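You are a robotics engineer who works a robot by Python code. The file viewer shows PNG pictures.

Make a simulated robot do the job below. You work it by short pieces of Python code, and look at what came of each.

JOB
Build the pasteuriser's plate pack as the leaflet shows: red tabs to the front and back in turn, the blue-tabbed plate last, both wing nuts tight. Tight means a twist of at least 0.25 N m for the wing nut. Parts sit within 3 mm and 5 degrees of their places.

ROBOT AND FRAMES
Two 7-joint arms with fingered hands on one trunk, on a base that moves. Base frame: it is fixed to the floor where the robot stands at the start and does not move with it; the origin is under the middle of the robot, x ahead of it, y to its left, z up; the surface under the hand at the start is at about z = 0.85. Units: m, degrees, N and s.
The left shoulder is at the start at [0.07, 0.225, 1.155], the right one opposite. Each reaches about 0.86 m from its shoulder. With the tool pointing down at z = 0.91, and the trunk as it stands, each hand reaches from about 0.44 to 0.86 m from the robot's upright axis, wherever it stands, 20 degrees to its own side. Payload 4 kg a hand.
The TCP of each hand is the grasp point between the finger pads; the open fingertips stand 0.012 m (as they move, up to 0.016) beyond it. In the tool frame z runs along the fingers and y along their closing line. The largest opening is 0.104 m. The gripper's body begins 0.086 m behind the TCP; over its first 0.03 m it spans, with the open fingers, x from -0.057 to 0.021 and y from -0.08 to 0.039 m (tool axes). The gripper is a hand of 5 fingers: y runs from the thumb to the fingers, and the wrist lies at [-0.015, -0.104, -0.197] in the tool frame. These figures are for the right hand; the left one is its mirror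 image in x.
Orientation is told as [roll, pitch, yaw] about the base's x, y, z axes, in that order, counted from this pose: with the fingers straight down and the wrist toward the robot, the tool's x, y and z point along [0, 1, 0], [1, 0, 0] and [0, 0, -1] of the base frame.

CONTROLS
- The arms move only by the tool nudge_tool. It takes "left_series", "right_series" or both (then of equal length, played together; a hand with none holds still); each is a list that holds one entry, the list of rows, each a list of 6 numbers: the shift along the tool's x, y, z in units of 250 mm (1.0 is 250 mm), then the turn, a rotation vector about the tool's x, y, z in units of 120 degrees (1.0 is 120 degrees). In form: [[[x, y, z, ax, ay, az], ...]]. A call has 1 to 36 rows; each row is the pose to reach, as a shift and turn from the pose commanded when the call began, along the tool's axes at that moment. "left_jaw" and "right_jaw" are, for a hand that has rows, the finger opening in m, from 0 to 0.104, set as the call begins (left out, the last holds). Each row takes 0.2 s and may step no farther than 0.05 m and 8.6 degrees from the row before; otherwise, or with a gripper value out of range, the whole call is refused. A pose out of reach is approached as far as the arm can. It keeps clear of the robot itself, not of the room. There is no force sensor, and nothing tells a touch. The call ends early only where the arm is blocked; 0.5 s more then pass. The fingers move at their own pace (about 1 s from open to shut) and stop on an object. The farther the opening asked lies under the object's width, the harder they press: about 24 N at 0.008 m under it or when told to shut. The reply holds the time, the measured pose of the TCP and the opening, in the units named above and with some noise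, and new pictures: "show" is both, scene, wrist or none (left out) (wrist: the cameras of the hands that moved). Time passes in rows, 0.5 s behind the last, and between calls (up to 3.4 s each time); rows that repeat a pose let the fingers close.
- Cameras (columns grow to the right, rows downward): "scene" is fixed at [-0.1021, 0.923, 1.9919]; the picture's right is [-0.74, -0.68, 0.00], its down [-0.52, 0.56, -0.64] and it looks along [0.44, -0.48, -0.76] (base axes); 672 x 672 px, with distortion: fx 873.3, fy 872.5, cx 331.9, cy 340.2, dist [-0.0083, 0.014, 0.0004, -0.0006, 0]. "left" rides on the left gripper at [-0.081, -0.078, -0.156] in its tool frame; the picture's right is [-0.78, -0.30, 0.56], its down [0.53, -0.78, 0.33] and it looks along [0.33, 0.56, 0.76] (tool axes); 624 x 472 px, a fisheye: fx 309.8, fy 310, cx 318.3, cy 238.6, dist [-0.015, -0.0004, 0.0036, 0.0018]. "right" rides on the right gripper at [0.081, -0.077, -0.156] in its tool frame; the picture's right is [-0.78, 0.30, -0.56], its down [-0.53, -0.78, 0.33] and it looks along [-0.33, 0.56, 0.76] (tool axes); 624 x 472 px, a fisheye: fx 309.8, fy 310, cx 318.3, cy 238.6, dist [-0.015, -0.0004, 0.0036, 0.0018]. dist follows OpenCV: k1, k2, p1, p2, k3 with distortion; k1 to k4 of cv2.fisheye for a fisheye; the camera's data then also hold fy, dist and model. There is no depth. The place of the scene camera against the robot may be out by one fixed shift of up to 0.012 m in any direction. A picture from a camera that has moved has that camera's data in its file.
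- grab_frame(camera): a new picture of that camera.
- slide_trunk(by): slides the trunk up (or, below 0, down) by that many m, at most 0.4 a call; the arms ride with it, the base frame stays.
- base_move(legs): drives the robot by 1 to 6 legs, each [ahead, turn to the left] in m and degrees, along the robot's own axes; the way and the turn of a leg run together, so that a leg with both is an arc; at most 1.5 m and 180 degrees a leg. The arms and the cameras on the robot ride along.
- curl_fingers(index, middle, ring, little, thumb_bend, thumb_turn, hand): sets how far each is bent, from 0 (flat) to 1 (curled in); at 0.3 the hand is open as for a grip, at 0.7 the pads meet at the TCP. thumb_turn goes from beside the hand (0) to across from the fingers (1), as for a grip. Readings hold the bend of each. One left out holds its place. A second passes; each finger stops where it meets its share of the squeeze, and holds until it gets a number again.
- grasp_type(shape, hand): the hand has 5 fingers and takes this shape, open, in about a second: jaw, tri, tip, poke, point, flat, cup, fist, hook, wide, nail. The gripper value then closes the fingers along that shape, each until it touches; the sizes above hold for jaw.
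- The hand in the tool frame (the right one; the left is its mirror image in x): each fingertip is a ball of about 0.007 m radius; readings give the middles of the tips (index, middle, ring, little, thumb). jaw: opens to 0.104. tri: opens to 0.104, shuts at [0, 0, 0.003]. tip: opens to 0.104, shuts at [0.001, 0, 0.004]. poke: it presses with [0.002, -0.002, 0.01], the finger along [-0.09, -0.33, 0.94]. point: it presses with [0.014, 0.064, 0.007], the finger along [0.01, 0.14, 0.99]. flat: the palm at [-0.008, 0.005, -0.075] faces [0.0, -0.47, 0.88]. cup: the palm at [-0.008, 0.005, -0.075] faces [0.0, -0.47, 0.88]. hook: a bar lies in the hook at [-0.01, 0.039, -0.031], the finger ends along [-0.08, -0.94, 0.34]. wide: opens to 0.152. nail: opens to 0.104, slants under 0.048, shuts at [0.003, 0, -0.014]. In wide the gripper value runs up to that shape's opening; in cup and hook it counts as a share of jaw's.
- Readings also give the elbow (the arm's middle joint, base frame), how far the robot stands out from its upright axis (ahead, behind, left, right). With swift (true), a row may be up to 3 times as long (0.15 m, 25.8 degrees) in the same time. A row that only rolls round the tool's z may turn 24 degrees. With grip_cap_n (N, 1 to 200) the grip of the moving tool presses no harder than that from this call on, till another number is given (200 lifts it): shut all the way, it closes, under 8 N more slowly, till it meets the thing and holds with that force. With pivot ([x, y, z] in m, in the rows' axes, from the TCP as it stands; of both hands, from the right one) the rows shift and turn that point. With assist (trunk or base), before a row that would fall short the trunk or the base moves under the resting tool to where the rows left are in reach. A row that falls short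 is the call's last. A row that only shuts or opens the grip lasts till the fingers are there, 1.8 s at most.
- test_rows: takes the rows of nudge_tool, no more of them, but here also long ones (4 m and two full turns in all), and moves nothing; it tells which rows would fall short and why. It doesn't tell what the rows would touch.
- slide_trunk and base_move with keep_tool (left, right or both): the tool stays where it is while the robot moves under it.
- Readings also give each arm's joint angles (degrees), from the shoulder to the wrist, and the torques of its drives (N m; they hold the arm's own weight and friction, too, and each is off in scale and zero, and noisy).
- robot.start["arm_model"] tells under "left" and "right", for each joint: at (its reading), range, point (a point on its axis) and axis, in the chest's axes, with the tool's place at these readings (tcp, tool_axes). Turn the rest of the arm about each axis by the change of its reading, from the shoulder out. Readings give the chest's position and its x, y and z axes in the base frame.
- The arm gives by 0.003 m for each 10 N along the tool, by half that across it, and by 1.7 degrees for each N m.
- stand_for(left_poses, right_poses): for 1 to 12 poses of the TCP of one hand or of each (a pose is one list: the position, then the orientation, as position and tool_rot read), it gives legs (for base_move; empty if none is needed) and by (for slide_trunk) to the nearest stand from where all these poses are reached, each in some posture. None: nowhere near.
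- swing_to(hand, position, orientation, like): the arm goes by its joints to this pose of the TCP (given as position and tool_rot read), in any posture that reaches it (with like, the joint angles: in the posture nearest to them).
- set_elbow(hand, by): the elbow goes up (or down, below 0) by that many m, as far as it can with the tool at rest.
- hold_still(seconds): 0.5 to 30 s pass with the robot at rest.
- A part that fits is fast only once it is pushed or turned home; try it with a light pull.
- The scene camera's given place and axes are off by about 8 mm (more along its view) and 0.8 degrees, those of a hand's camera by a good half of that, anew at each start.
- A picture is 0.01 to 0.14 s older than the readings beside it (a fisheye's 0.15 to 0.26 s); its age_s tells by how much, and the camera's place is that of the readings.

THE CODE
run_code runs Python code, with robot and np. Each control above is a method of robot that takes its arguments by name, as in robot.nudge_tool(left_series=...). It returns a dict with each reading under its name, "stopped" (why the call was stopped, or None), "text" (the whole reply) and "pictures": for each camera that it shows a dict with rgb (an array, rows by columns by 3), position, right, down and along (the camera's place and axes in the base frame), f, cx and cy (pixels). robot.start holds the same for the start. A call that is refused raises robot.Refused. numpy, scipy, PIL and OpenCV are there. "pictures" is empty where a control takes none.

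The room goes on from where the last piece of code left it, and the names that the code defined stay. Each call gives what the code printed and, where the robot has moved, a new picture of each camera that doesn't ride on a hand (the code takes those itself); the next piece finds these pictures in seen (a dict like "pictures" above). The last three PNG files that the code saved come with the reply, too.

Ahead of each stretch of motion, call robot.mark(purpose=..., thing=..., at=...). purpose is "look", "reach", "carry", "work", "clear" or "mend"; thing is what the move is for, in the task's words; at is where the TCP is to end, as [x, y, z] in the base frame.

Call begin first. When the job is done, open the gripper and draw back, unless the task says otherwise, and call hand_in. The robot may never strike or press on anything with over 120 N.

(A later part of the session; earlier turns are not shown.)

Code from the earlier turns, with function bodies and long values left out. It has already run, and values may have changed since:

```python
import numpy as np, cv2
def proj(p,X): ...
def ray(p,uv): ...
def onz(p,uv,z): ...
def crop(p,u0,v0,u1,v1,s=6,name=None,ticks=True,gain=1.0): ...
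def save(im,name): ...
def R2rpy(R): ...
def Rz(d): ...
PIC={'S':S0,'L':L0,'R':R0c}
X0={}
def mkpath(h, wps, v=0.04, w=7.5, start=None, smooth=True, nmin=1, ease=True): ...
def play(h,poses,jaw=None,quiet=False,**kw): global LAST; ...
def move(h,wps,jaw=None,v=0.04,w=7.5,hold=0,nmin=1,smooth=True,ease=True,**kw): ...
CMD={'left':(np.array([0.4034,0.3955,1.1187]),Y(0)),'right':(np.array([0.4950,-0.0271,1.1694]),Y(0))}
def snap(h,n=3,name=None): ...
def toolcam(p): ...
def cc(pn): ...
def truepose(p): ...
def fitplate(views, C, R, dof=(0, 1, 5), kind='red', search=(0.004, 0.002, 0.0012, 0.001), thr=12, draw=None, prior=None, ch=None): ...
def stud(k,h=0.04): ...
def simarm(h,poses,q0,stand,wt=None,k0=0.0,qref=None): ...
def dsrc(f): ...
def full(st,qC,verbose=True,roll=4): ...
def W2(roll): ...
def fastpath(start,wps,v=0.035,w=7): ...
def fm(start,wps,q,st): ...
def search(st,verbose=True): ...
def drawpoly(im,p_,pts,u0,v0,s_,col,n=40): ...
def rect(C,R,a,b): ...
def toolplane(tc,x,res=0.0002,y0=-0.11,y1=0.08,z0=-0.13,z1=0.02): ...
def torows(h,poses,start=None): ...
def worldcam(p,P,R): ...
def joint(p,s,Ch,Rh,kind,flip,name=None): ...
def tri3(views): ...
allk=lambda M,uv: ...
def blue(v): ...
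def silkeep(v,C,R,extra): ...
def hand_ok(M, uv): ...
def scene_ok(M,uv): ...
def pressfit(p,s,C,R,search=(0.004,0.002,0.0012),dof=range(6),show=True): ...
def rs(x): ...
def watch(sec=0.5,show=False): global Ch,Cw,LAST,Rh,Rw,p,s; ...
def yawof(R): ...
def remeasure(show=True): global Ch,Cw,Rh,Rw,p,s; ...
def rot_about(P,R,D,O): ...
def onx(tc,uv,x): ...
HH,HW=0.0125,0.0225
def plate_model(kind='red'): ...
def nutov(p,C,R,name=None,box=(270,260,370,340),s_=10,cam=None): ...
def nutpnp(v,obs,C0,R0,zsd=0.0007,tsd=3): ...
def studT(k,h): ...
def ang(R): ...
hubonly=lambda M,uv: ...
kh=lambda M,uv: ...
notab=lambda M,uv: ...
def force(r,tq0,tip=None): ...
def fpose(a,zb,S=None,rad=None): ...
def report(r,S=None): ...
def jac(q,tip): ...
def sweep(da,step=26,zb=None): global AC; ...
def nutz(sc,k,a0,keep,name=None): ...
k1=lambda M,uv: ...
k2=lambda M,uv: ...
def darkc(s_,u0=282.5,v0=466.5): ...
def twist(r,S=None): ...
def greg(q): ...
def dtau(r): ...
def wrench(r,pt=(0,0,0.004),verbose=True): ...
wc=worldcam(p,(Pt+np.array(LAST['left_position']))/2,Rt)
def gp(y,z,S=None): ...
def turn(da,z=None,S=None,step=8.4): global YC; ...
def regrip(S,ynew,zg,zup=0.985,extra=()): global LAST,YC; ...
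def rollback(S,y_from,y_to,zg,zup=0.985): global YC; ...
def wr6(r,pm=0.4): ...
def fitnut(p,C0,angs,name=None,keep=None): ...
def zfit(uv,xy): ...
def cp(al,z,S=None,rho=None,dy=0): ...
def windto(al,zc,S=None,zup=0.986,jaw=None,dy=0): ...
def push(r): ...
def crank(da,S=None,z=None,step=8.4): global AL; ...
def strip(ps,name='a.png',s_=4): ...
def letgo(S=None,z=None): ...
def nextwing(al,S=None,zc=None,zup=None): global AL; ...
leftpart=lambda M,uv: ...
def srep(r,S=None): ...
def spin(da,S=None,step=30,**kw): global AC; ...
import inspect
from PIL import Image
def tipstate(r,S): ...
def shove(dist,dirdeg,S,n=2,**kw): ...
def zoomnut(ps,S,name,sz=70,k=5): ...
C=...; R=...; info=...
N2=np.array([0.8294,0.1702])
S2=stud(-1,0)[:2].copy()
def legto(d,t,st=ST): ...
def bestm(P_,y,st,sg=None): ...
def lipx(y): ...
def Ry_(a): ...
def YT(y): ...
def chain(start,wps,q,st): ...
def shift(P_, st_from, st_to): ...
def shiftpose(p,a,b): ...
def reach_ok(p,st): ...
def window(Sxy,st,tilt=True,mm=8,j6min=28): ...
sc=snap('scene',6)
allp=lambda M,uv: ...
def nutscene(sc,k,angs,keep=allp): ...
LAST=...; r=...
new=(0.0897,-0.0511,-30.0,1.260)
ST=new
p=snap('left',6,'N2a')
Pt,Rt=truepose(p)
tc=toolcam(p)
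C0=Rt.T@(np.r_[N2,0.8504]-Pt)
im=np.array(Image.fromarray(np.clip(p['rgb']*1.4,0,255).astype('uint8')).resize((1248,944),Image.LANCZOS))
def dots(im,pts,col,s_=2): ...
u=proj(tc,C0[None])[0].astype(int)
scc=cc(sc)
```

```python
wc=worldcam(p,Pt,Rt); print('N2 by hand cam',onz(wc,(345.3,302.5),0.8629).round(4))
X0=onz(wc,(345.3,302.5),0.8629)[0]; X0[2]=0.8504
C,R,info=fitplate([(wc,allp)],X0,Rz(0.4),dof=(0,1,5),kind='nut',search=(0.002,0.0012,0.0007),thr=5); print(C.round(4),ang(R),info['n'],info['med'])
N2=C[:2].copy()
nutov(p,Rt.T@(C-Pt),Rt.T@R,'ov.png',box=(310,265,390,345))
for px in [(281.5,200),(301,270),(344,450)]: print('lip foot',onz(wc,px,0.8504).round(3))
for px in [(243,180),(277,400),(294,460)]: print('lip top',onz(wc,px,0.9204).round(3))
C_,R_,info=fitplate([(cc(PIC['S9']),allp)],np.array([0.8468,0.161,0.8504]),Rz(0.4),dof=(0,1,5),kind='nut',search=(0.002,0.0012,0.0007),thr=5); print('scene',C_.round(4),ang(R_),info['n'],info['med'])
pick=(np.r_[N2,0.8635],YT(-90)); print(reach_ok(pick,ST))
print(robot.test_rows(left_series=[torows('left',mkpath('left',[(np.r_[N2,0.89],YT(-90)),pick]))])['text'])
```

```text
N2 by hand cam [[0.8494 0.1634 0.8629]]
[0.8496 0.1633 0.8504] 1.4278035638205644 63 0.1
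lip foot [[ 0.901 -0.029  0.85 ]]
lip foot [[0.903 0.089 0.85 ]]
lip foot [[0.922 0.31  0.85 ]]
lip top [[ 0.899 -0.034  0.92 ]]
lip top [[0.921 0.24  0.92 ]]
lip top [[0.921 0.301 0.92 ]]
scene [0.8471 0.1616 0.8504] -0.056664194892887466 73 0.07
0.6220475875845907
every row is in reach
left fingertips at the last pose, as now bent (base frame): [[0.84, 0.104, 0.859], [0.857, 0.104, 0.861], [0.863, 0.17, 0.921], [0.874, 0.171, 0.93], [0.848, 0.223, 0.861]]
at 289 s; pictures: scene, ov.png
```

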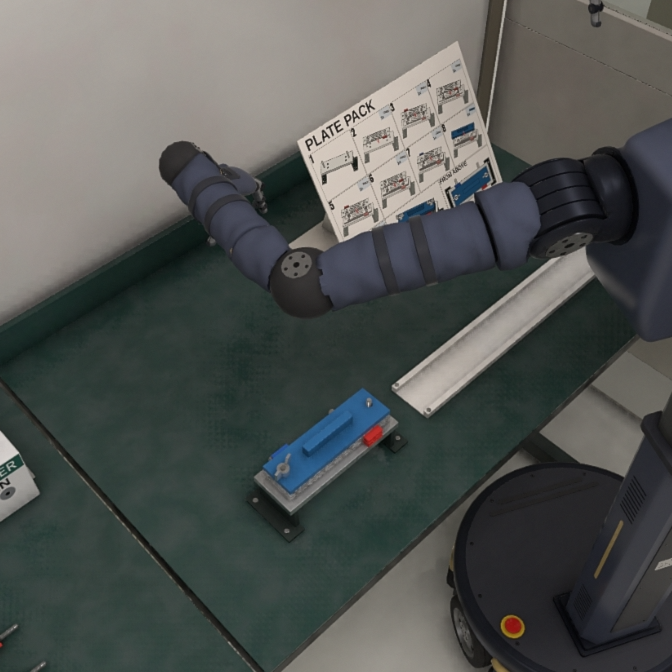

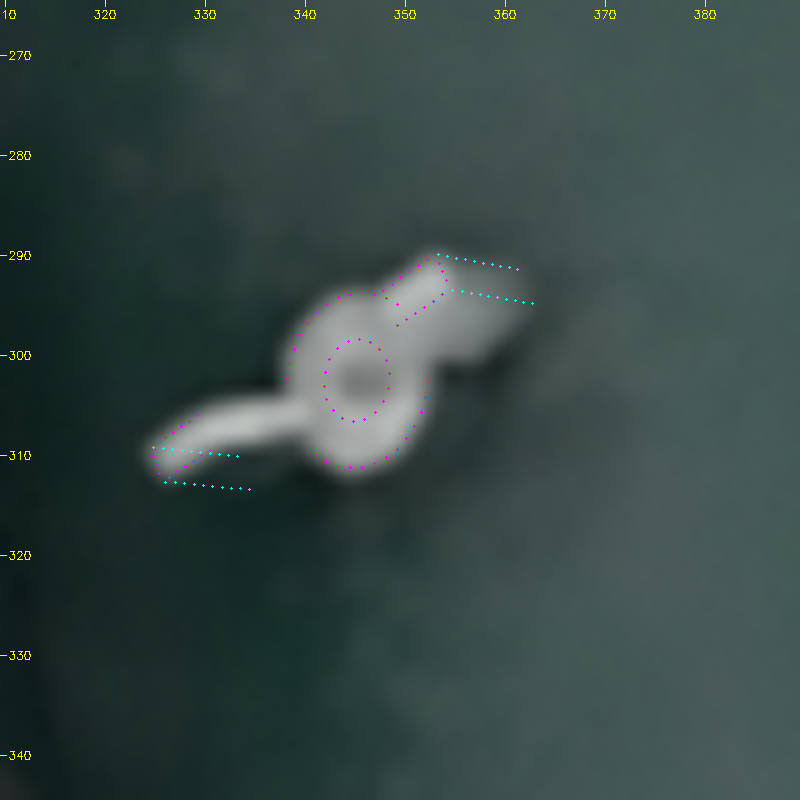

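```python
N2=np.array([0.849,0.163])
RP=YT(-89.3); HP=np.array([N2[0]-0.0013,N2[1],0.879])
robot.mark(purpose='reach',thing='second wing nut',at=[0.848,0.163,0.864])
r=move('left',[(HP+[-0.012,0.006,0.035],RP),(HP,RP)],jaw=0.031,v=0.03)
r=LAST
p=snap('left',6,'N2b'); Pt,Rt=truepose(p); print(Pt,R2rpy(Rt),LAST['left_fingertips'],LAST['left_finger_gap'],LAST['left_joint angles'])
wc=worldcam(p,Pt,Rt)
C,R,info=fitplate([(wc,lambda M,uv:(uv[:,0]>292))],np.r_[N2,0.8504],Rz(0.7),dof=(0,1,5),kind='nut',search=(0.003,0.002,0.0012,0.0007),thr=5); print(C.round(4),ang(R),info['n'],info['med'])
nutov(p,Rt.T@(C-Pt),Rt.T@R,'ov.png',box=(275,255,375,355),s_=9)
save(np.array(Image.fromarray(np.clip(p['rgb']*1.4,0,255).astype('uint8')).resize((1248,944),Image.LANCZOS)),'hl.png')
```

```text
left t 290.2 pos [0.8451 0.1626 0.8778] rot [9.8, 0.0, -89.3] err mm [-2.6 -0.4 -1.2] deg [-0.   0.2 -0. ] gap 0.0289 stopped None
   q [40.7, 53.8, -23.0, 40.9, 93.1, -75.5, -97.1] tq [7.96, 14.43, 6.33, 5.58, 0.57, 0.11, -0.14] elbow [0.5184, 0.265, 1.1177]
   bend [0.62, 0.61, 0.96, 0.97, 0.59, 1.0] tips [[-0.0084, 0.0198, 0.0025], [0.0094, 0.0205, 0.0029], [0.0259, -0.0075, -0.0562], [0.0365, -0.0077, -0.0631], [0.0003, -0.0197, 0.0015]]
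[0.84542428 0.16256037 0.87769365] [ 9.92339815e+00  8.82887143e-02 -8.93943546e+01] [[-0.0084, 0.0198, 0.0025], [0.0094, 0.0205, 0.0029], [0.0259, -0.0075, -0.0562], [0.0365, -0.0077, -0.0631], [0.0003, -0.0197, 0.0015]] 0.0289 [40.7, 53.8, -23.0, 40.9, 93.1, -75.5, -97.1]
[0.8473 0.1637 0.8504] 0.8564602898965299 73 0.15
at 290 s; pictures: scene, ov.png, hl.png
```

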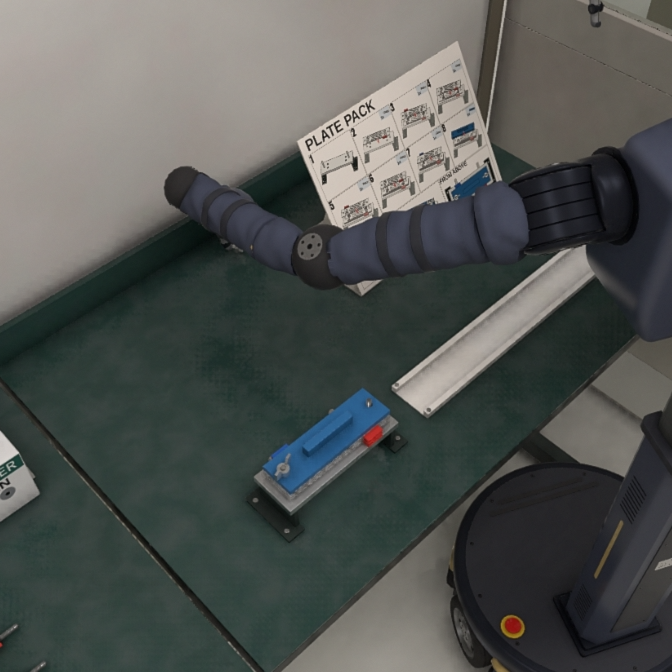

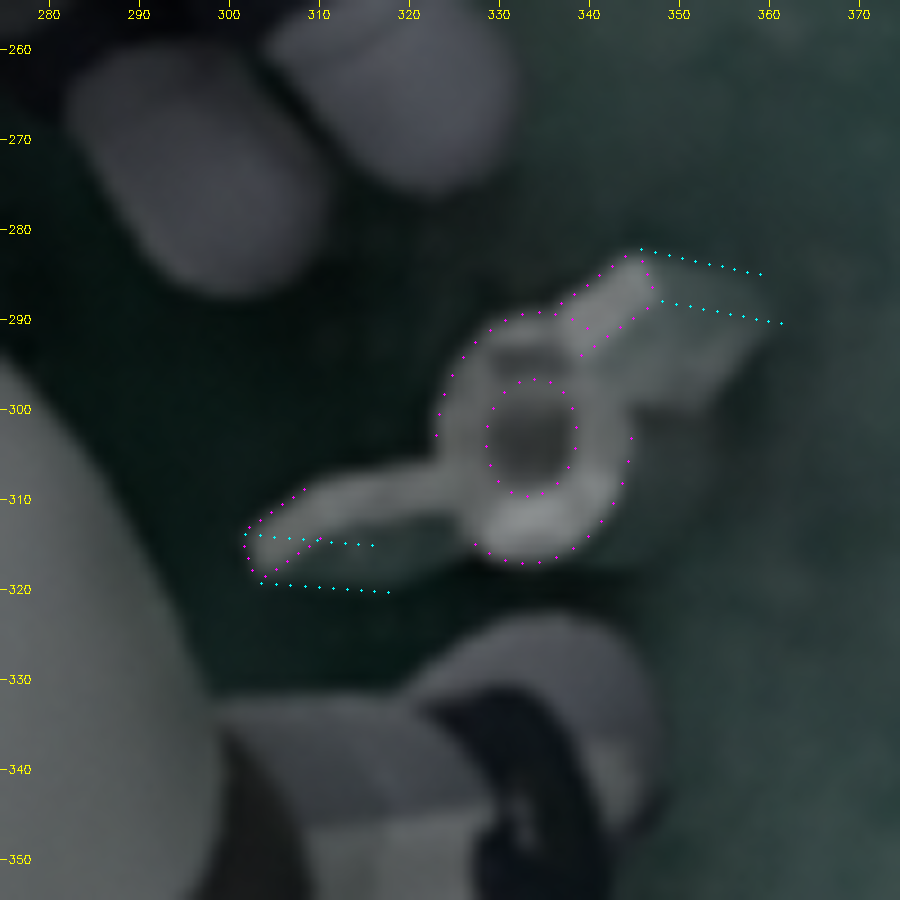

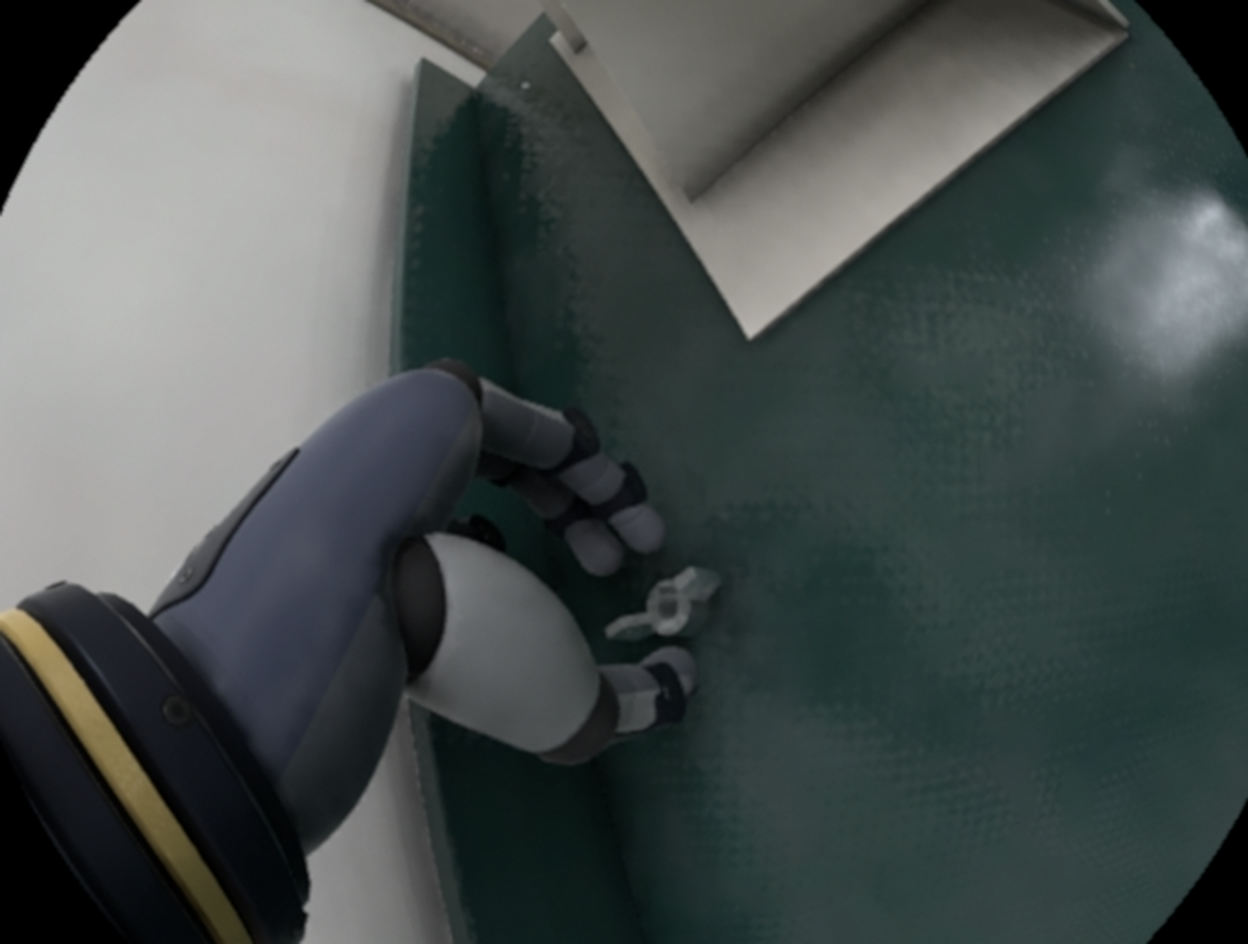

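```python
wrench(LAST)
P1=CMD['left'][0]+np.array([0.0007,0.0014,-0.0140])
r=play('left',[((CMD['left'][0]+P1)/2+[0.0003,0.0006,-0.001],RP),(P1,RP)],quiet=True); print(r['left_position'],r['stopped']); wrench(r)
if abs(r['left_position'][2]-0.8638)<0.0016:
    r=play('left',[(P1,RP)]*3,jaw=0.0,grip_cap_n=14,quiet=True)
    print(r['time'],r['left_position'],r['left_finger_gap'],r['left_fingertips'],r['stopped']); wrench(r)
p=snap('left',6,'N2c'); Pt,Rt=truepose(p); wc=worldcam(p,Pt,Rt); print(Pt)
C,R,info=fitplate([(wc,lambda M,uv:(uv[:,0]>292)&(np.hypot(M[:,0],M[:,1])>0.003))],np.array([0.8473,0.1637,0.8504]),Rz(0.8),dof=(0,1,5),kind='nut',search=(0.002,0.0012,0.0007),thr=4); print(C.round(4),ang(R),info['n'],info['med'],'in tool',(Rt.T@(C-Pt)*1000).round(1))
nutov(p,Rt.T@(C-Pt),Rt.T@R,'ov.png',box=(270,255,370,355),s_=9)
```

```text
F [ 0.6  0.2 -0.3] clockwise twist 0.01 +- 0.08 dtau [ 0.17  0.55 -0.59 -0.2  -0.04  0.14 -0.04]
[0.8477, 0.1638, 0.8638] None
   F [0.2 0.8 0.8] clockwise twist -0.02 +- 0.08 dtau [-0.03  1.64 -0.45  0.43 -0.04  0.13 -0.01]
292.6 [0.8475, 0.1639, 0.8643] 0.0091 [[-0.0094, 0.0137, 0.0038], [0.0092, 0.0128, 0.0047], [0.0249, -0.0069, -0.0606], [0.0363, -0.0079, -0.0658], [-0.0003, -0.0109, 0.0031]] None
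   F [ 0.1  0.2 -0. ] clockwise twist -0.04 +- 0.08 dtau [-0.26  0.69 -0.4   0.27 -0.02  0.08  0.02]
[0.84711024 0.1636618  0.86373694]
[0.849  0.1635 0.8504] -7.015133050650733 21 0.15 in tool [-0.5  0.2 13.5]
at 293 s; pictures: scene, ov.png
```

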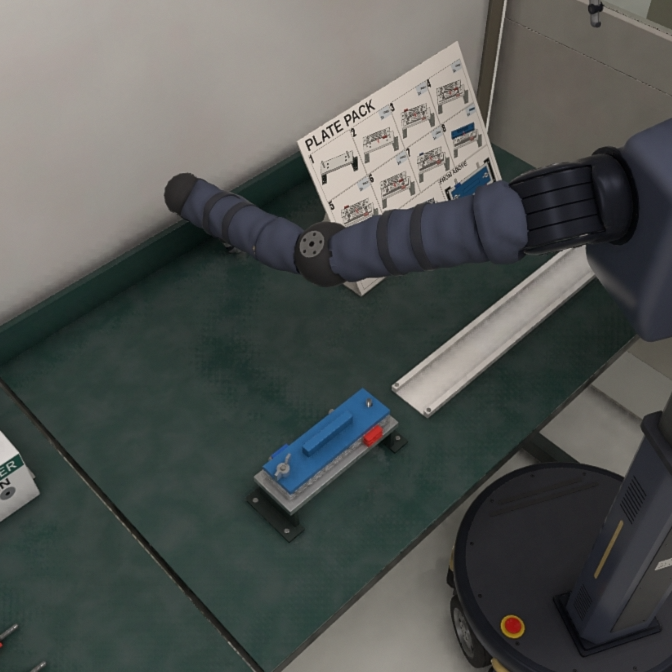

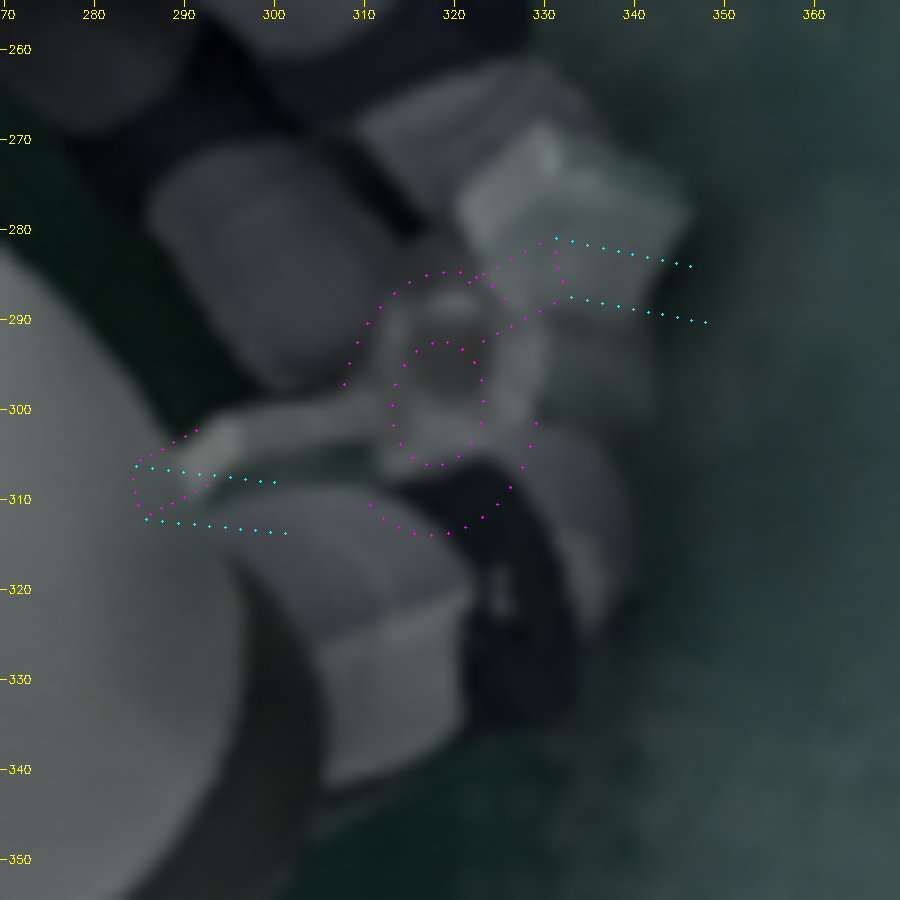

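```python
for k in ['M1','M2','M3','M5','M6']:
    q_=PIC[k]; print(k,q_.get('cam'),q_['read']['left_position'],q_['read']['left_tool_rot'],q_['read']['left_finger_gap'],[q_['read']['left_fingertips'][i] for i in (0,1,4)])
p=snap('left',12,'N2c')
def big(p,box=(275,255,365,335),s_=12,g=2.2):
    return crop(p,*box,s_,gain=g)
save(big(p),'a.png'); save(big(PIC['M2'],g=1.6),'b.png')
print(HH,HW)
```

```text
M1 left [0.3886, 0.3962, 0.9599] [11.3, 0.0, -3.6] 0.0703 [[-0.0081, 0.0422, 0.0039], [0.0094, 0.0435, 0.0033], [-0.0005, -0.0436, 0.0022]]
M2 left [0.3882, 0.4011, 0.9368] [11.4, 0.1, -3.5] 0.0414 [[-0.0082, 0.0286, 0.004], [0.0092, 0.0234, 0.0021], [0.0009, -0.0242, 0.0019]]
M3 left [0.3882, 0.4007, 0.9372] [11.4, 0.0, -3.7] 0.0839 [[-0.0093, 0.0483, 0.0038], [0.0075, 0.0472, 0.0037], [-0.0001, -0.0489, 0.003]]
M5 left [0.3896, 0.4002, 0.9521] [4.4, 0.3, -4.2] 0.0508 [[-0.0086, 0.0305, 0.0041], [0.008, 0.0309, 0.004], [-0.0004, -0.036, 0.0035]]
M6 left [0.39, 0.4015, 0.9247] [-0.1, 0.0, -3.7] 0.0506 [[-0.0086, 0.0305, 0.0041], [0.008, 0.0309, 0.004], [-0.0004, -0.036, 0.0035]]
0.0125 0.0225
at 293 s; pictures: a.png, b.png
```

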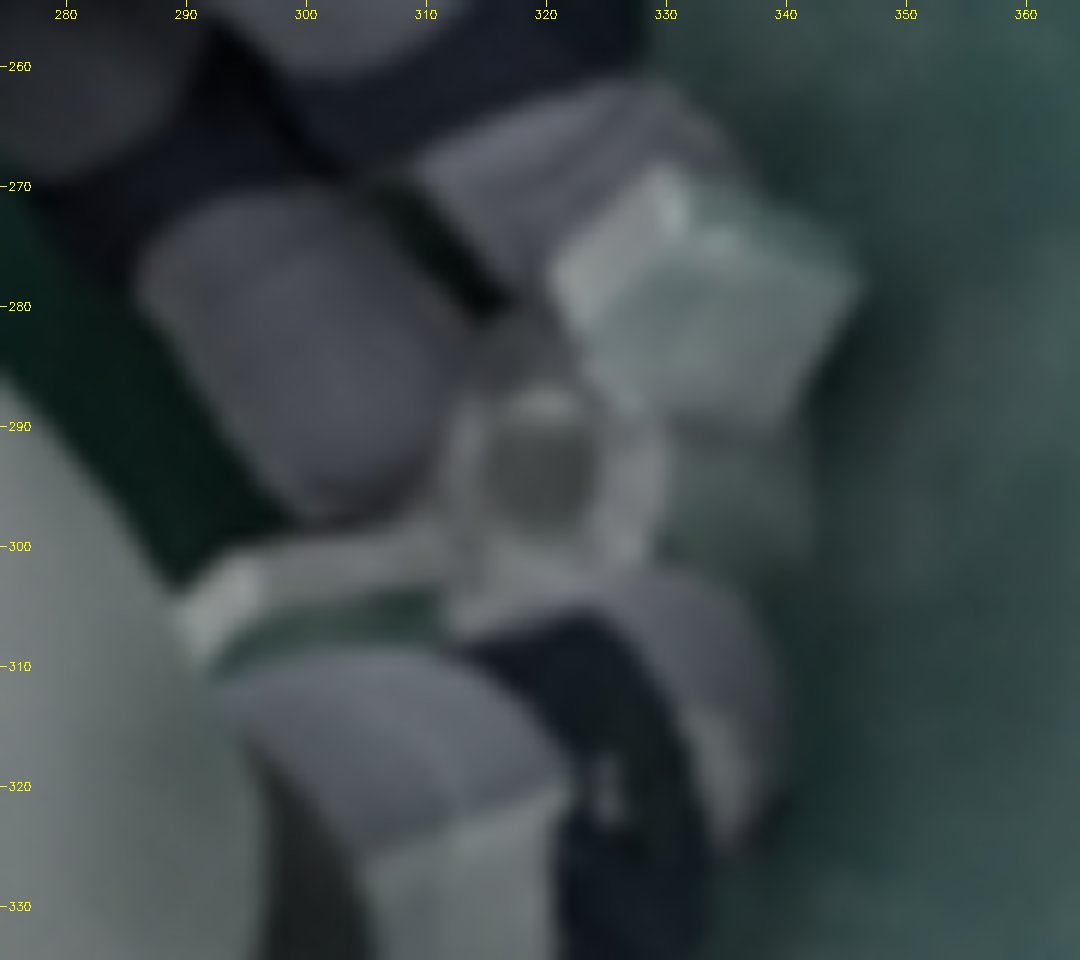

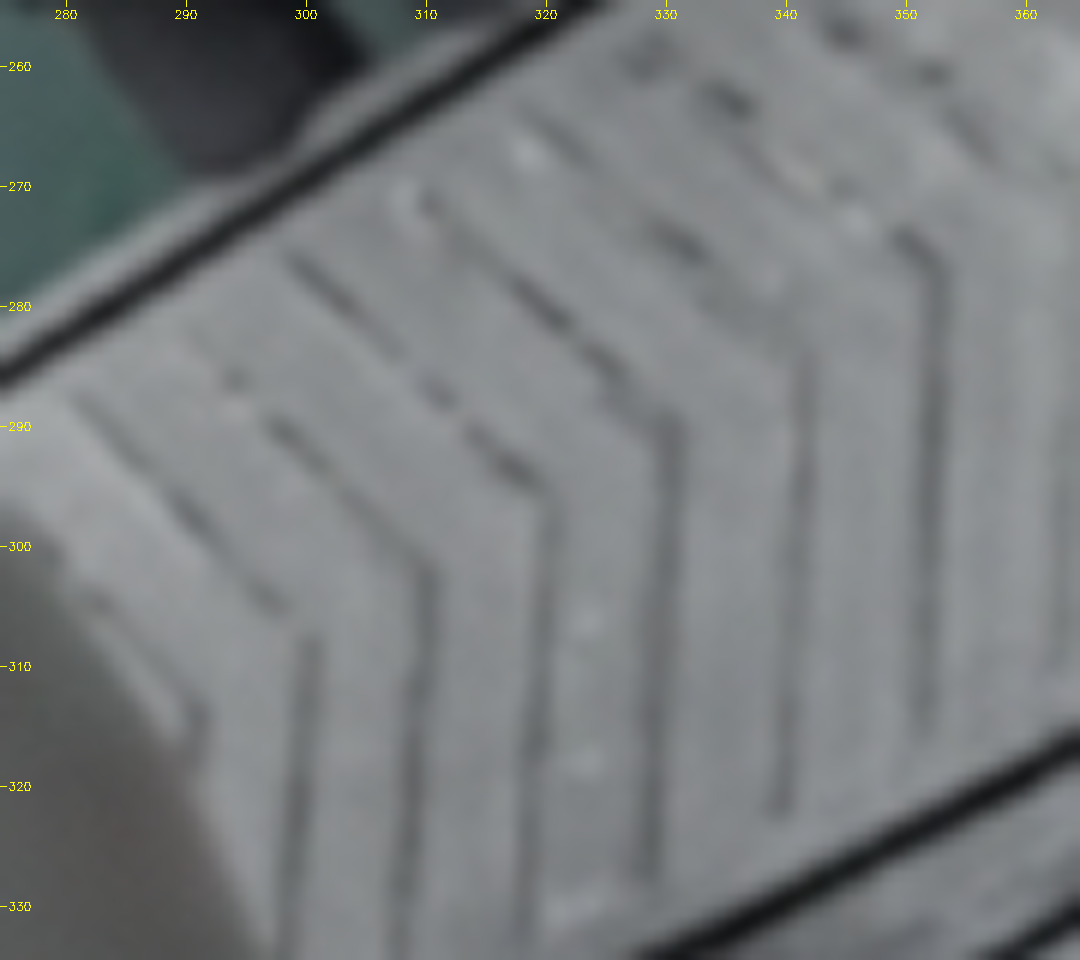

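```python
Pt,Rt=truepose(p); wc=worldcam(p,Pt,Rt); tc=toolcam(p)
X0=onz(wc,(319.5,293.3),0.8629)[0]; X0[2]=0.8504; print(X0)
keep=lambda M,uv:(uv[:,0]>289)&~((uv[:,1]>305)&(uv[:,0]>310))
outs=[]
for a in (-5,0,5,10,15):
    C,R,info=fitplate([(wc,keep)],X0,Rz(a),dof=(0,1,5),kind='nut',search=(0.0012,0.0007),thr=3); outs.append((info['n'],C,R)); print(a,C.round(4),round(ang(R),1),info['n'],info['med'])
_,C,R=max(outs,key=lambda a:a[0])
nutov(p,Rt.T@(C-Pt),Rt.T@R,'ov.png',box=(275,255,365,335),s_=12)
obs=[((319.5,293.3),(0,0,HH)),((330.6,271.3),(-0.02,0,HW)),((290.3,307.6),(0.02,0,HW)),((346.3,278.2),(-0.02,0.002,0.0085))]
print([proj(wc,(C+R@np.array(m))[None])[0].round(1) for uv,m in obs])
Cn,Rn=nutpnp(wc,obs,C,R,tsd=8); print(Rn[:,2])
```

```text
[0.84644784 0.16065677 0.8504    ]
-5 [0.8463 0.1606 0.8504] -11.2 28 0.15
0 [0.8462 0.1606 0.8504] 5.3 54 0.12
5 [0.8462 0.1606 0.8504] 5.3 51 0.12
10 [0.8462 0.1606 0.8504] 5.3 51 0.13
15 [0.8463 0.1606 0.8504] 22.7 31 0.2
[array([319.8, 293.1]), array([331. , 270.6]), array([287.8, 309.3]), array([347.8, 277.1])]
res px [ 0.8 -0.4 -1.   0.3 -1.3  0.4  1.3 -0.3] C mm [845.7  160.54 849.4 ] rot [ 1.6  3.8 -2.6]
[ 0.06623542 -0.03005571  0.99735125]
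at 293 s; pictures: ov.png
```

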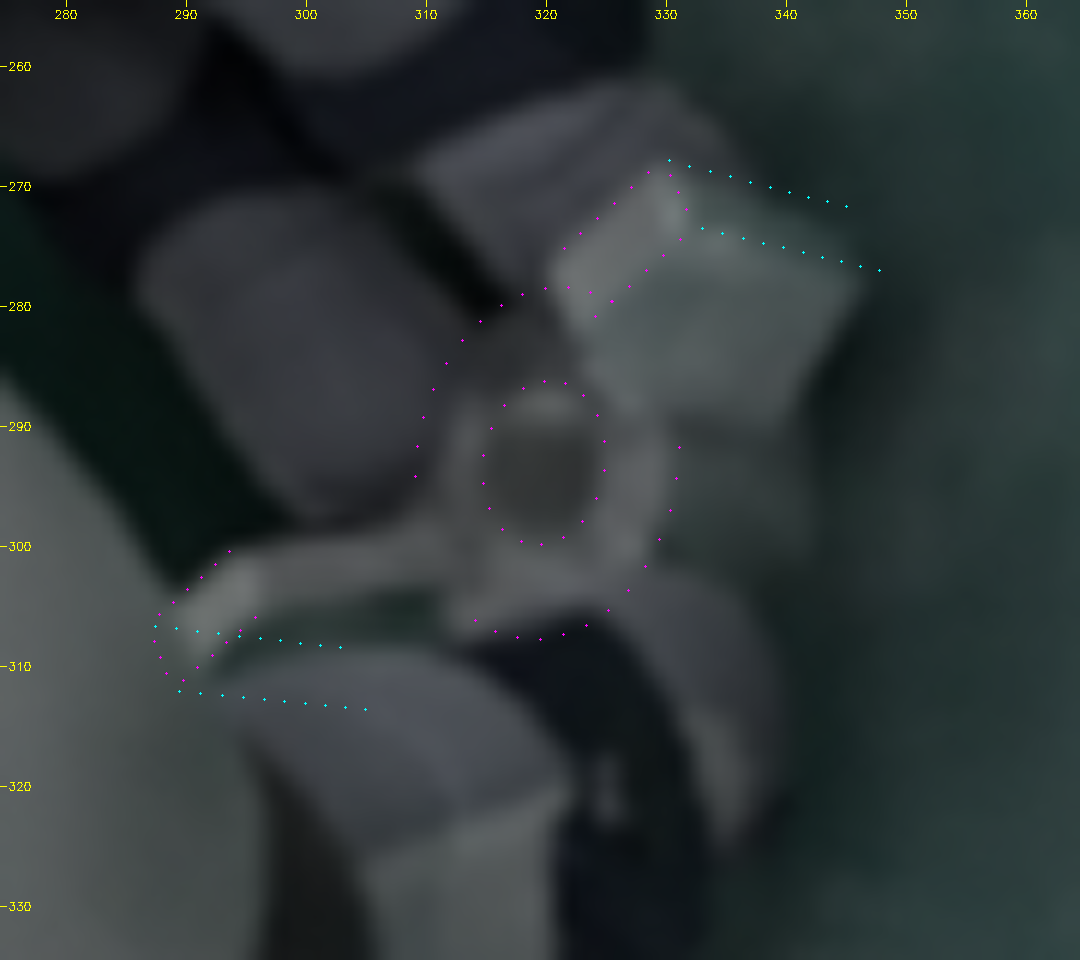

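```python
NT=Rt.T@(C-Pt); NR=Rt.T@R; print('nut foot in tool',(NT*1000).round(1),'axis',NR[:,2].round(3))
q_now=np.array(LAST['left_joint angles']); P0=CMD['left']
upp=(np.array([0.775,0.165,1.02]),YT(-70))
m2=fm(P0,[(P0[0]+[-0.004,0,0.03],P0[1]),upp],q_now,ST); print(m2)
for (d,t) in [(-0.2,30),(-0.22,25),(-0.16,30),(-0.2,35)]:
  b2=legto(d,t,ST)
  for zt in (1.26,1.33):
    sts=(*b2,zt); up=shiftpose(upp,ST,sts); y0=90
    ov=np.r_[S2,0.985]; ya=-70+t
    wps=[(up[0]+(ov+[0,0,0.01]-up[0])*f,YT(ya+(y0-ya)*f)) for f in (0.25,0.5,0.75,1)]+[(np.r_[S2,0.96],YT(y0))]
    m3=fm(up,wps,m2[3],sts)
    ys=np.arange(y0,y0-250,-5); o=simarm('left',[(np.r_[S2,0.958],YT(y)) for y in ys],m3[3],sts)
    Q=np.array([a[0] for a in o]); print((d,t),np.round(b2,3),'trunk',zt,'ride to',up[0].round(2),'carry',np.round(m3[:3]))
    for i in range(0,len(ys),8): print('     ',ys[i],Q[i].round(0).astype(int).tolist(),np.round(o[i][1],2), 'step',np.abs(np.diff(Q[i:i+9],axis=0)).max().round(0) if i<len(ys)-1 else '')
```

```text
nut foot in tool [-3.2  3.  13. ] axis [ 0.173  0.    -0.985]
(np.float64(38.76309442431689), 6, np.float64(14.079309636830871), array([  5.00540036,  92.44867531, -15.2263054 ,  89.27484163,
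       116.03985725, -47.66564014, -55.63920629]), array([0.44348719, 0.38513697, 1.27062887]))
(-0.2, 30) [-0.101  0.     0.   ] trunk 1.26 ride to [0.38 0.53 1.02] carry [ 0.  1. 29.]
      90 [-66, 147, 37, 99, 92, -84, 145] [0.23 0.39 1.36] step 3.0
      50 [-62, 143, 31, 115, 66, -72, 128] [0.22 0.41 1.37] step 4.0
      10 [-54, 134, 21, 124, 39, -53, 105] [0.17 0.46 1.38] step 5.0
      -30 [-45, 128, 7, 120, 22, -18, 79] [0.13 0.48 1.39] step 5.0
      -70 [-47, 130, 5, 106, 8, 20, 63] [0.14 0.48 1.39] step 4.0
      -110 [-58, 135, 14, 89, -4, 52, 44] [0.18 0.45 1.37] step 4.0
      -150 [-66, 144, 20, 75, -16, 76, 21] [0.22 0.41 1.35] step 3.0
(-0.2, 30) [-0.101  0.     0.   ] trunk 1.33 ride to [0.38 0.53 1.09] carry [ 0.  1. 26.]
      90 [-66, 147, 32, 95, 91, -75, 148] [0.23 0.4  1.43] step 4.0
      50 [-66, 147, 26, 110, 61, -66, 136] [0.23 0.4  1.43] step 5.0
      10 [-65, 144, 15, 118, 26, -49, 124] [0.22 0.42 1.43] step 4.0
      -30 [-61, 132, 10, 114, -8, -22, 109] [0.17 0.47 1.42] step 6.0
      -70 [-66, 119, 27, 101, -28, 18, 86] [0.13 0.51 1.38] step 7.0
      -110 [-66, 135, 20, 84, -4, 49, 40] [0.19 0.46 1.41] step 4.0
      -150 [-66, 147, 14, 71, -7, 70, 12] [0.23 0.4  1.43] step 3.0
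(-0.22, 25) [-0.118  0.015 -5.   ] trunk 1.26 ride to [0.41 0.5  1.02] carry [ 0.  1. 35.]
      90 [-66, 145, 34, 100, 93, -84, 146] [0.25 0.39 1.36] step 4.0
      50 [-59, 141, 27, 116, 67, -72, 129] [0.22 0.41 1.38] step 4.0
      10 [-51, 131, 16, 125, 39, -53, 107] [0.18 0.46 1.38] step 5.0
      -30 [-41, 125, 2, 121, 21, -19, 82] [0.13 0.49 1.39] step 5.0
      -70 [-43, 126, 0, 107, 6, 19, 65] [0.14 0.48 1.39] step 4.0
      -110 [-55, 130, 11, 90, -6, 51, 46] [0.18 0.46 1.37] step 4.0
      -150 [-64, 140, 18, 77, -17, 75, 22] [0.23 0.42 1.35] step 3.0
(-0.22, 25) [-0.118  0.015 -5.   ] trunk 1.33 ride to [0.41 0.5  1.09] carry [ 0.  1. 28.]
      90 [-66, 147, 28, 95, 93, -73, 149] [0.25 0.38 1.43] step 4.0
      50 [-66, 147, 22, 110, 62, -64, 138] [0.25 0.38 1.43] step 5.0
      10 [-63, 142, 11, 119, 26, -49, 127] [0.23 0.41 1.43] step 5.0
      -30 [-58, 130, 5, 115, -9, -23, 112] [0.18 0.47 1.43] step 5.0
      -70 [-66, 114, 25, 102, -33, 17, 92] [0.13 0.52 1.37] step 7.0
      -110 [-66, 128, 21, 85, -9, 48, 44] [0.19 0.47 1.4 ] step 5.0
      -150 [-66, 147, 9, 72, -3, 69, 10] [0.25 0.39 1.43] step 2.0
(-0.16, 30) [-0.063 -0.01   0.   ] trunk 1.26 ride to [0.42 0.52 1.02] carry [ 1.  1. 38.]
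      90 [-65, 144, 35, 108, 89, -84, 150] [0.26 0.4  1.36] step 4.0
      50 [-59, 140, 28, 123, 62, -74, 132] [0.24 0.42 1.38] step 4.0
      10 [-50, 130, 14, 131, 33, -55, 108] [0.18 0.46 1.39] step 5.0
      -30 [-38, 125, -2, 126, 14, -20, 83] [0.14 0.49 1.4 ] step 5.0
      -70 [-40, 125, -1, 112, -2, 18, 67] [0.14 0.49 1.39] step 4.0
      -110 [-52, 128, 11, 96, -12, 50, 47] [0.18 0.47 1.37] step 3.0
      -150 [-62, 138, 20, 85, -22, 72, 24] [0.23 0.43 1.36] step 3.0
(-0.16, 30) [-0.063 -0.01   0.   ] trunk 1.33 ride to [0.42 0.52 1.09] carry [ 0.  1. 35.]
      90 [-66, 147, 29, 103, 88, -74, 154] [0.27 0.39 1.43] step 4.0
      50 [-66, 147, 22, 117, 56, -66, 142] [0.27 0.39 1.43] step 5.0
      10 [-63, 142, 10, 125, 20, -52, 130] [0.25 0.41 1.43] step 5.0
      -30 [-57, 131, 2, 120, -17, -25, 116] [0.2  0.46 1.43] step 6.0
      -70 [-66, 111, 25, 107, -42, 18, 95] [0.13 0.52 1.37] step 8.0
      -110 [-66, 125, 23, 91, -17, 46, 46] [0.19 0.48 1.39] step 5.0
      -150 [-66, 146, 12, 80, -10, 65, 13] [0.27 0.4  1.42] step 3.0
(-0.2, 35) [-0.103 -0.008  5.   ] trunk 1.26 ride to [0.33 0.56 1.02] carry [ 0.  1. 22.]
      90 [-66, 147, 42, 95, 91, -86, 142] [0.2  0.41 1.36] step 3.0
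      50 [-66, 147, 37, 111, 66, -74, 123] [0.2  0.42 1.36] step 3.0
      10 [-60, 137, 29, 120, 41, -52, 100] [0.15 0.46 1.37] step 5.0
      -30 [-52, 132, 16, 116, 30, -16, 72] [0.11 0.48 1.38] step 5.0
      -70 [-53, 138, 9, 101, 17, 23, 56] [0.14 0.46 1.4 ] step 4.0
      -110 [-62, 144, 14, 83, 3, 56, 40] [0.18 0.43 1.37] step 4.0
      -150 [-66, 147, 25, 69, -16, 79, 21] [0.2  0.42 1.36] step 3.0
(-0.2, 35) [-0.103 -0.008  5.   ] trunk 1.33 ride to [0.33 0.56 1.09] carry [ 0.  1. 21.]
      90 [-66, 147, 36, 92, 90, -77, 146] [0.2  0.41 1.43] step 4.0
      50 [-66, 147, 32, 106, 61, -67, 131] [0.2  0.41 1.43] step 4.0
      10 [-66, 147, 20, 114, 29, -47, 119] [0.2  0.42 1.43] step 4.0
      -30 [-65, 137, 16, 110, -3, -19, 104] [0.16 0.46 1.42] step 6.0
      -70 [-66, 128, 29, 96, -16, 19, 78] [0.12 0.49 1.4 ] step 7.0
      -110 [-66, 145, 17, 78, 6, 52, 34] [0.19 0.43 1.42] step 4.0
      -150 [-66, 147, 21, 66, -11, 74, 15] [0.2  0.42 1.43] step 3.0
at 293 s; pictures: none, as the robot has not moved
```

```python
robot.mark(purpose='carry',thing='second wing nut',at=[0.382,0.318,0.96])
P0=CMD['left'][0]
ps=[(P0+[-0.0005,0,0.008],RP),(P0+[-0.002,0,0.024],RP)]
ps+=mkpath('left',[(np.array([0.80,0.168,1.02]),YT(-78))],0.04,7.5,start=ps[-1])
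print(len(ps),robot.test_rows(left_series=[torows('left',ps)])['text'][:30])
r=play('left',ps,quiet=True); print(r['time'],r['left_position'],r['left_tool_rot'],r['left_joint angles'],r['left_elbow'],r['left_finger_gap'],[r['left_fingertips'][i] for i in (0,1,4)],r['stopped'])
p=snap('left',8,'N2d'); nutov(p,NT,NR,'ov.png',box=(275,255,365,335),s_=12)
```

```text
7 every row is in reach
left fin
294.5 [0.7994, 0.1694, 1.0195] [9.8, 0.3, -77.9] [22.9, 75.2, -13.4, 77.5, 101.5, -69.8, -63.5] [0.4655, 0.3591, 1.1874] 0.0086 [[-0.0093, 0.0125, 0.0039], [0.0088, 0.012, 0.0037], [-0.0007, -0.0098, 0.0026]] None
at 295 s; pictures: scene, ov.png
```

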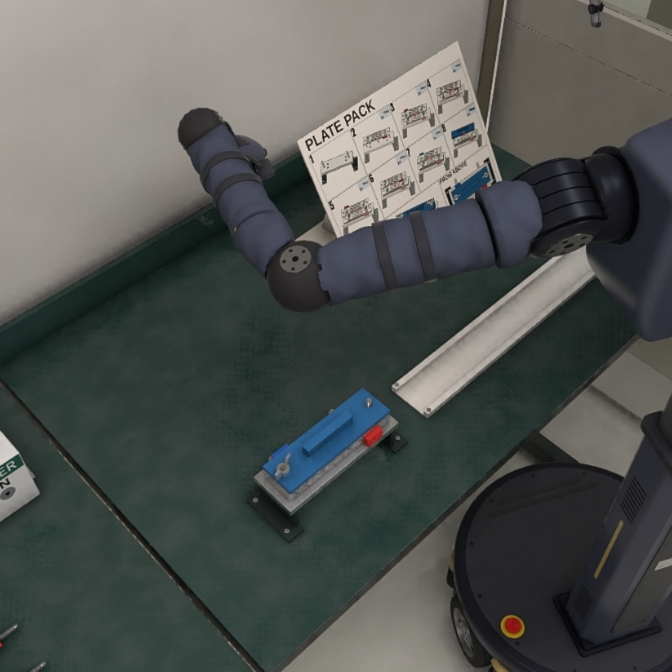

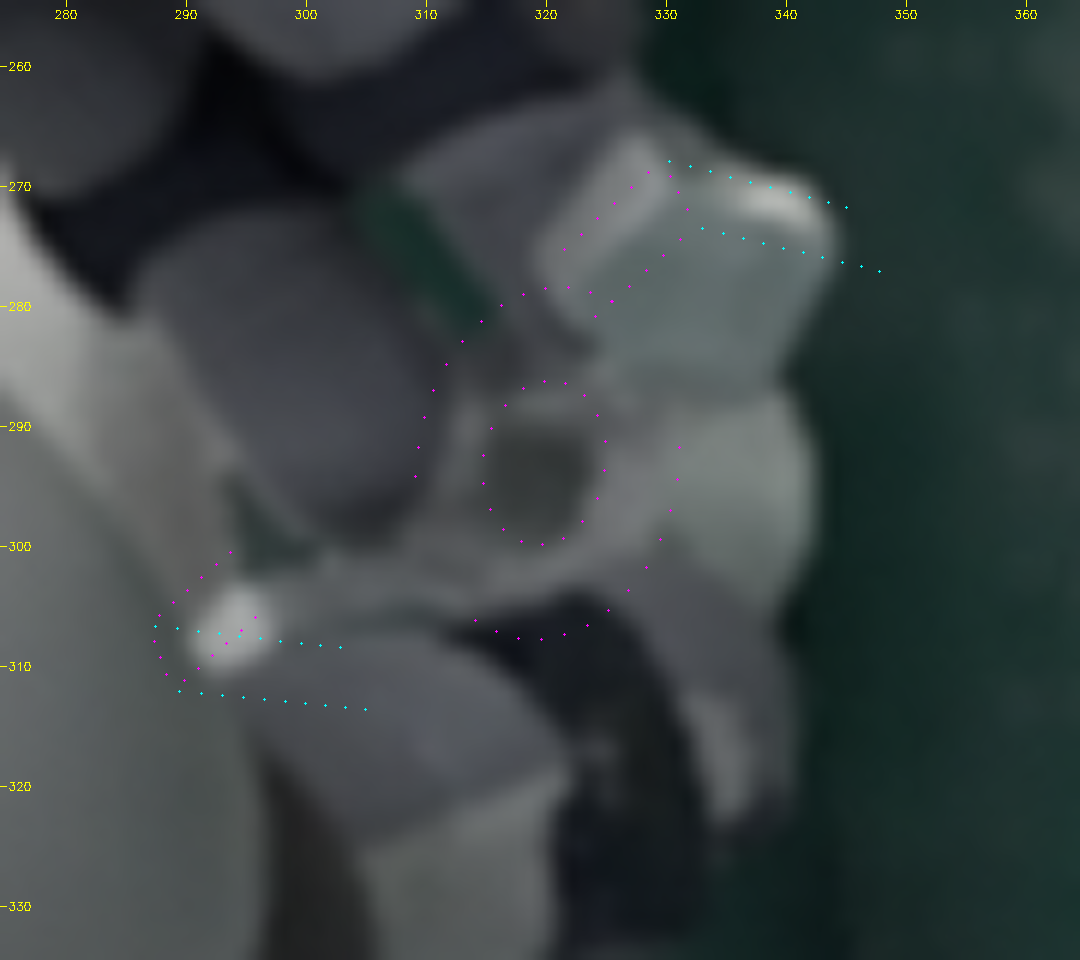

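```python
r=robot.base_move(legs=[[-0.2,30]]); LAST=r
print(r['text'])
print([k for k in r])
```

```text
time: 297.0
left_position: [0.406, 0.5457, 1.0199]
left_tool_rot: [9.8, 0.0, -48.0]
left_finger_gap: 0.0086
left_shape: tri
left_bend: [0.66, 0.66, 1.0, 1.0, 0.68, 1.0]
left_fingertips: [[-0.0093, 0.0125, 0.0039], [0.0088, 0.012, 0.0037], [0.0253, -0.0037, -0.0657], [0.0376, -0.0065, -0.0697], [-0.0009, -0.0105, 0.003]]
left_joint angles: [22.6, 75.2, -13.1, 77.5, 101.7, -69.6, -63.7]
left_joint torques: [5.16, 20.28, 10.08, 3.43, 0.47, 0.41, -0.07]
left_elbow: [0.0187, 0.5453, 1.1859]
right_position: [0.3948, -0.0254, 1.274]
right_tool_rot: [0.1, 0.1, 0.0]
right_finger_gap: 0.1035
right_shape: jaw
right_bend: [0.3, 0.3, 0.3, 0.3, 0.3, 0.97]
right_fingertips: [[0.0059, 0.0579, 0.0034], [-0.0109, 0.059, 0.0038], [-0.0274, 0.0585, -0.0002], [-0.043, 0.0566, -0.0188], [0.0, -0.0592, 0.0018]]
right_joint angles: [97.7, 17.7, -59.1, 104.0, 65.6, -115.0, 73.0]
right_joint torques: [14.33, 1.66, 8.53, -0.69, -0.75, 0.17, -0.04]
right_elbow: [0.2822, -0.3101, 1.3126]
trunk travel left (down, up): [-0.755, 0.185]
robot x, y, heading: [-0.1073, 0.0005, -0.1]
stands out: [0.573, 0.27, 0.667, 0.379]
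chest position: [-0.1024, 0.0004, 1.2604]
chest axes: [[1.0, 0.0001, -0.0008], [-0.0001, 1.0, -0.0001], [0.0008, 0.0001, 1.0]]
['stopped', 'text', 'time', 'left_position', 'left_tool_rot', 'left_finger_gap', 'left_shape', 'left_bend', 'left_fingertips', 'left_joint angles', 'left_joint torques', 'left_elbow', 'right_position', 'right_tool_rot', 'right_finger_gap', 'right_shape', 'right_bend', 'right_fingertips', 'right_joint angles', 'right_joint torques', 'right_elbow', 'trunk travel left (down, up)', 'robot x, y, heading', 'stands out', 'chest position', 'chest axes', 'pictures']
at 297 s; pictures: scene
```

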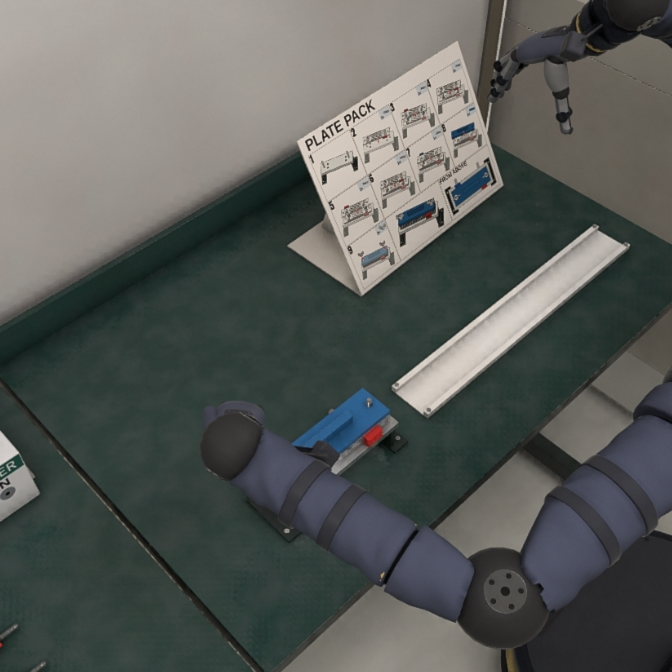

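```python
p=snap('left',12,'N2e'); Pt,Rt=truepose(p); Pa,Ra=truepose(PIC['N2d'])
dh=R2rpy(Rt)[2]-R2rpy(Ra)[2]; print('dh',dh)
hd=ST[2]+dh
l=Rz(ST[2]).T@(Pa-np.array([ST[0],ST[1],ST[3]])); b_=Pt-Rz(hd)@l; print('base from left tcp',b_,hd)
new=(b_[0],b_[1],hd,1.260)
for h in ('left','right'): CMD[h]=shiftpose(CMD[h],ST,new)
ST=new; print(ST,CMD['left'][0],R2rpy(CMD['left'][1]),Pt,CMD['right'][0])
tc=toolcam(p)
keep=lambda M,uv:(uv[:,0]>291)&~((uv[:,1]>304)&(uv[:,0]>300))
RW=Rt.T  # world axes in tool
wc=worldcam(p,Pt,Rt)
for a in (3,6,9):
    Rn0=Rt@NR@Rz(a)
    C,R,info=fitplate([(wc,keep)],Pt+Rt@NT,Rn0,dof=(0,1,5),kind='nut',search=(0.0012,0.0007),thr=3); print(a,(Rt.T@(C-Pt)*1000).round(1),round(ang(R)-R2rpy(Rt)[2]-90,1),info['n'],info['med'])
nutov(p,Rt.T@(C-Pt),Rt.T@R,'ov.png',box=(275,255,365,335),s_=12)
save(big(p,g=1.5),'a.png')
S2c=stud(-1,0.042); print(S2c)
q_now=np.array(LAST['left_joint angles'])
for y0 in (100,80,60):
    ya=-48; ov=np.r_[S2,0.985]; Pa=CMD['left'][0]
    wps=[(Pa+(ov-Pa)*f+[0,0,0.015*np.sin(np.pi*f)],YT(ya+(y0-ya)*f)) for f in (0.25,0.5,0.75,1)]+[(np.r_[S2,0.96],YT(y0))]+[(np.r_[S2,0.958],YT(y0-k*60)) for k in range(1,5)]
    t=robot.test_rows(left_series=[torows('left',wps)])['text']; print(y0,t[:400])
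```

```text
dh 29.981410116065483
base from left tcp [-1.00390660e-01  3.02501935e-04  1.25945702e+00] -0.018589883934517104
(np.float64(-0.10039065978153322), np.float64(0.0003025019345439528), np.float64(-0.018589883934517104), 1.26) [0.40537395 0.5450346  1.02      ] [ 10.           0.         -48.01858988] [0.40481954 0.54567456 1.01925394] [ 0.39501046 -0.02598919  1.27534652]
3 [-2.   2.5 13.2] 11.7 47 0.15
6 [-2.   2.4 13.2] 11.7 47 0.16
9 [-2.   2.4 13.2] 11.7 47 0.16
[0.382168   0.31772547 0.95237874]
100 every row is in reach
left fingertips at the last pose, as now bent (base frame): [[0.366, 0.316, 0.953], [0.378, 0.303, 0.956], [0.392, 0.311, 1.027], [0.401, 0.304, 1.033], [0.389, 0.326, 0.955]]
80 every row is in reach
left fingertips at the last pose, as now bent (base frame): [[0.366, 0.322, 0.953], [0.373, 0.305, 0.956], [0.389, 0.308, 1.027], [0.395, 0.298, 1.033], [0.391, 0.323, 0.955]]
60 every row is in reach
left fingertips at the last pose, as now bent (base frame): [[0.368, 0.327, 0.953], [0.369, 0.309, 0.956], [0.385, 0.305, 1.027], [0.387, 0.294, 1.033], [0.392, 0.319, 0.955]]
at 297 s; pictures: scene, ov.png, a.png
```

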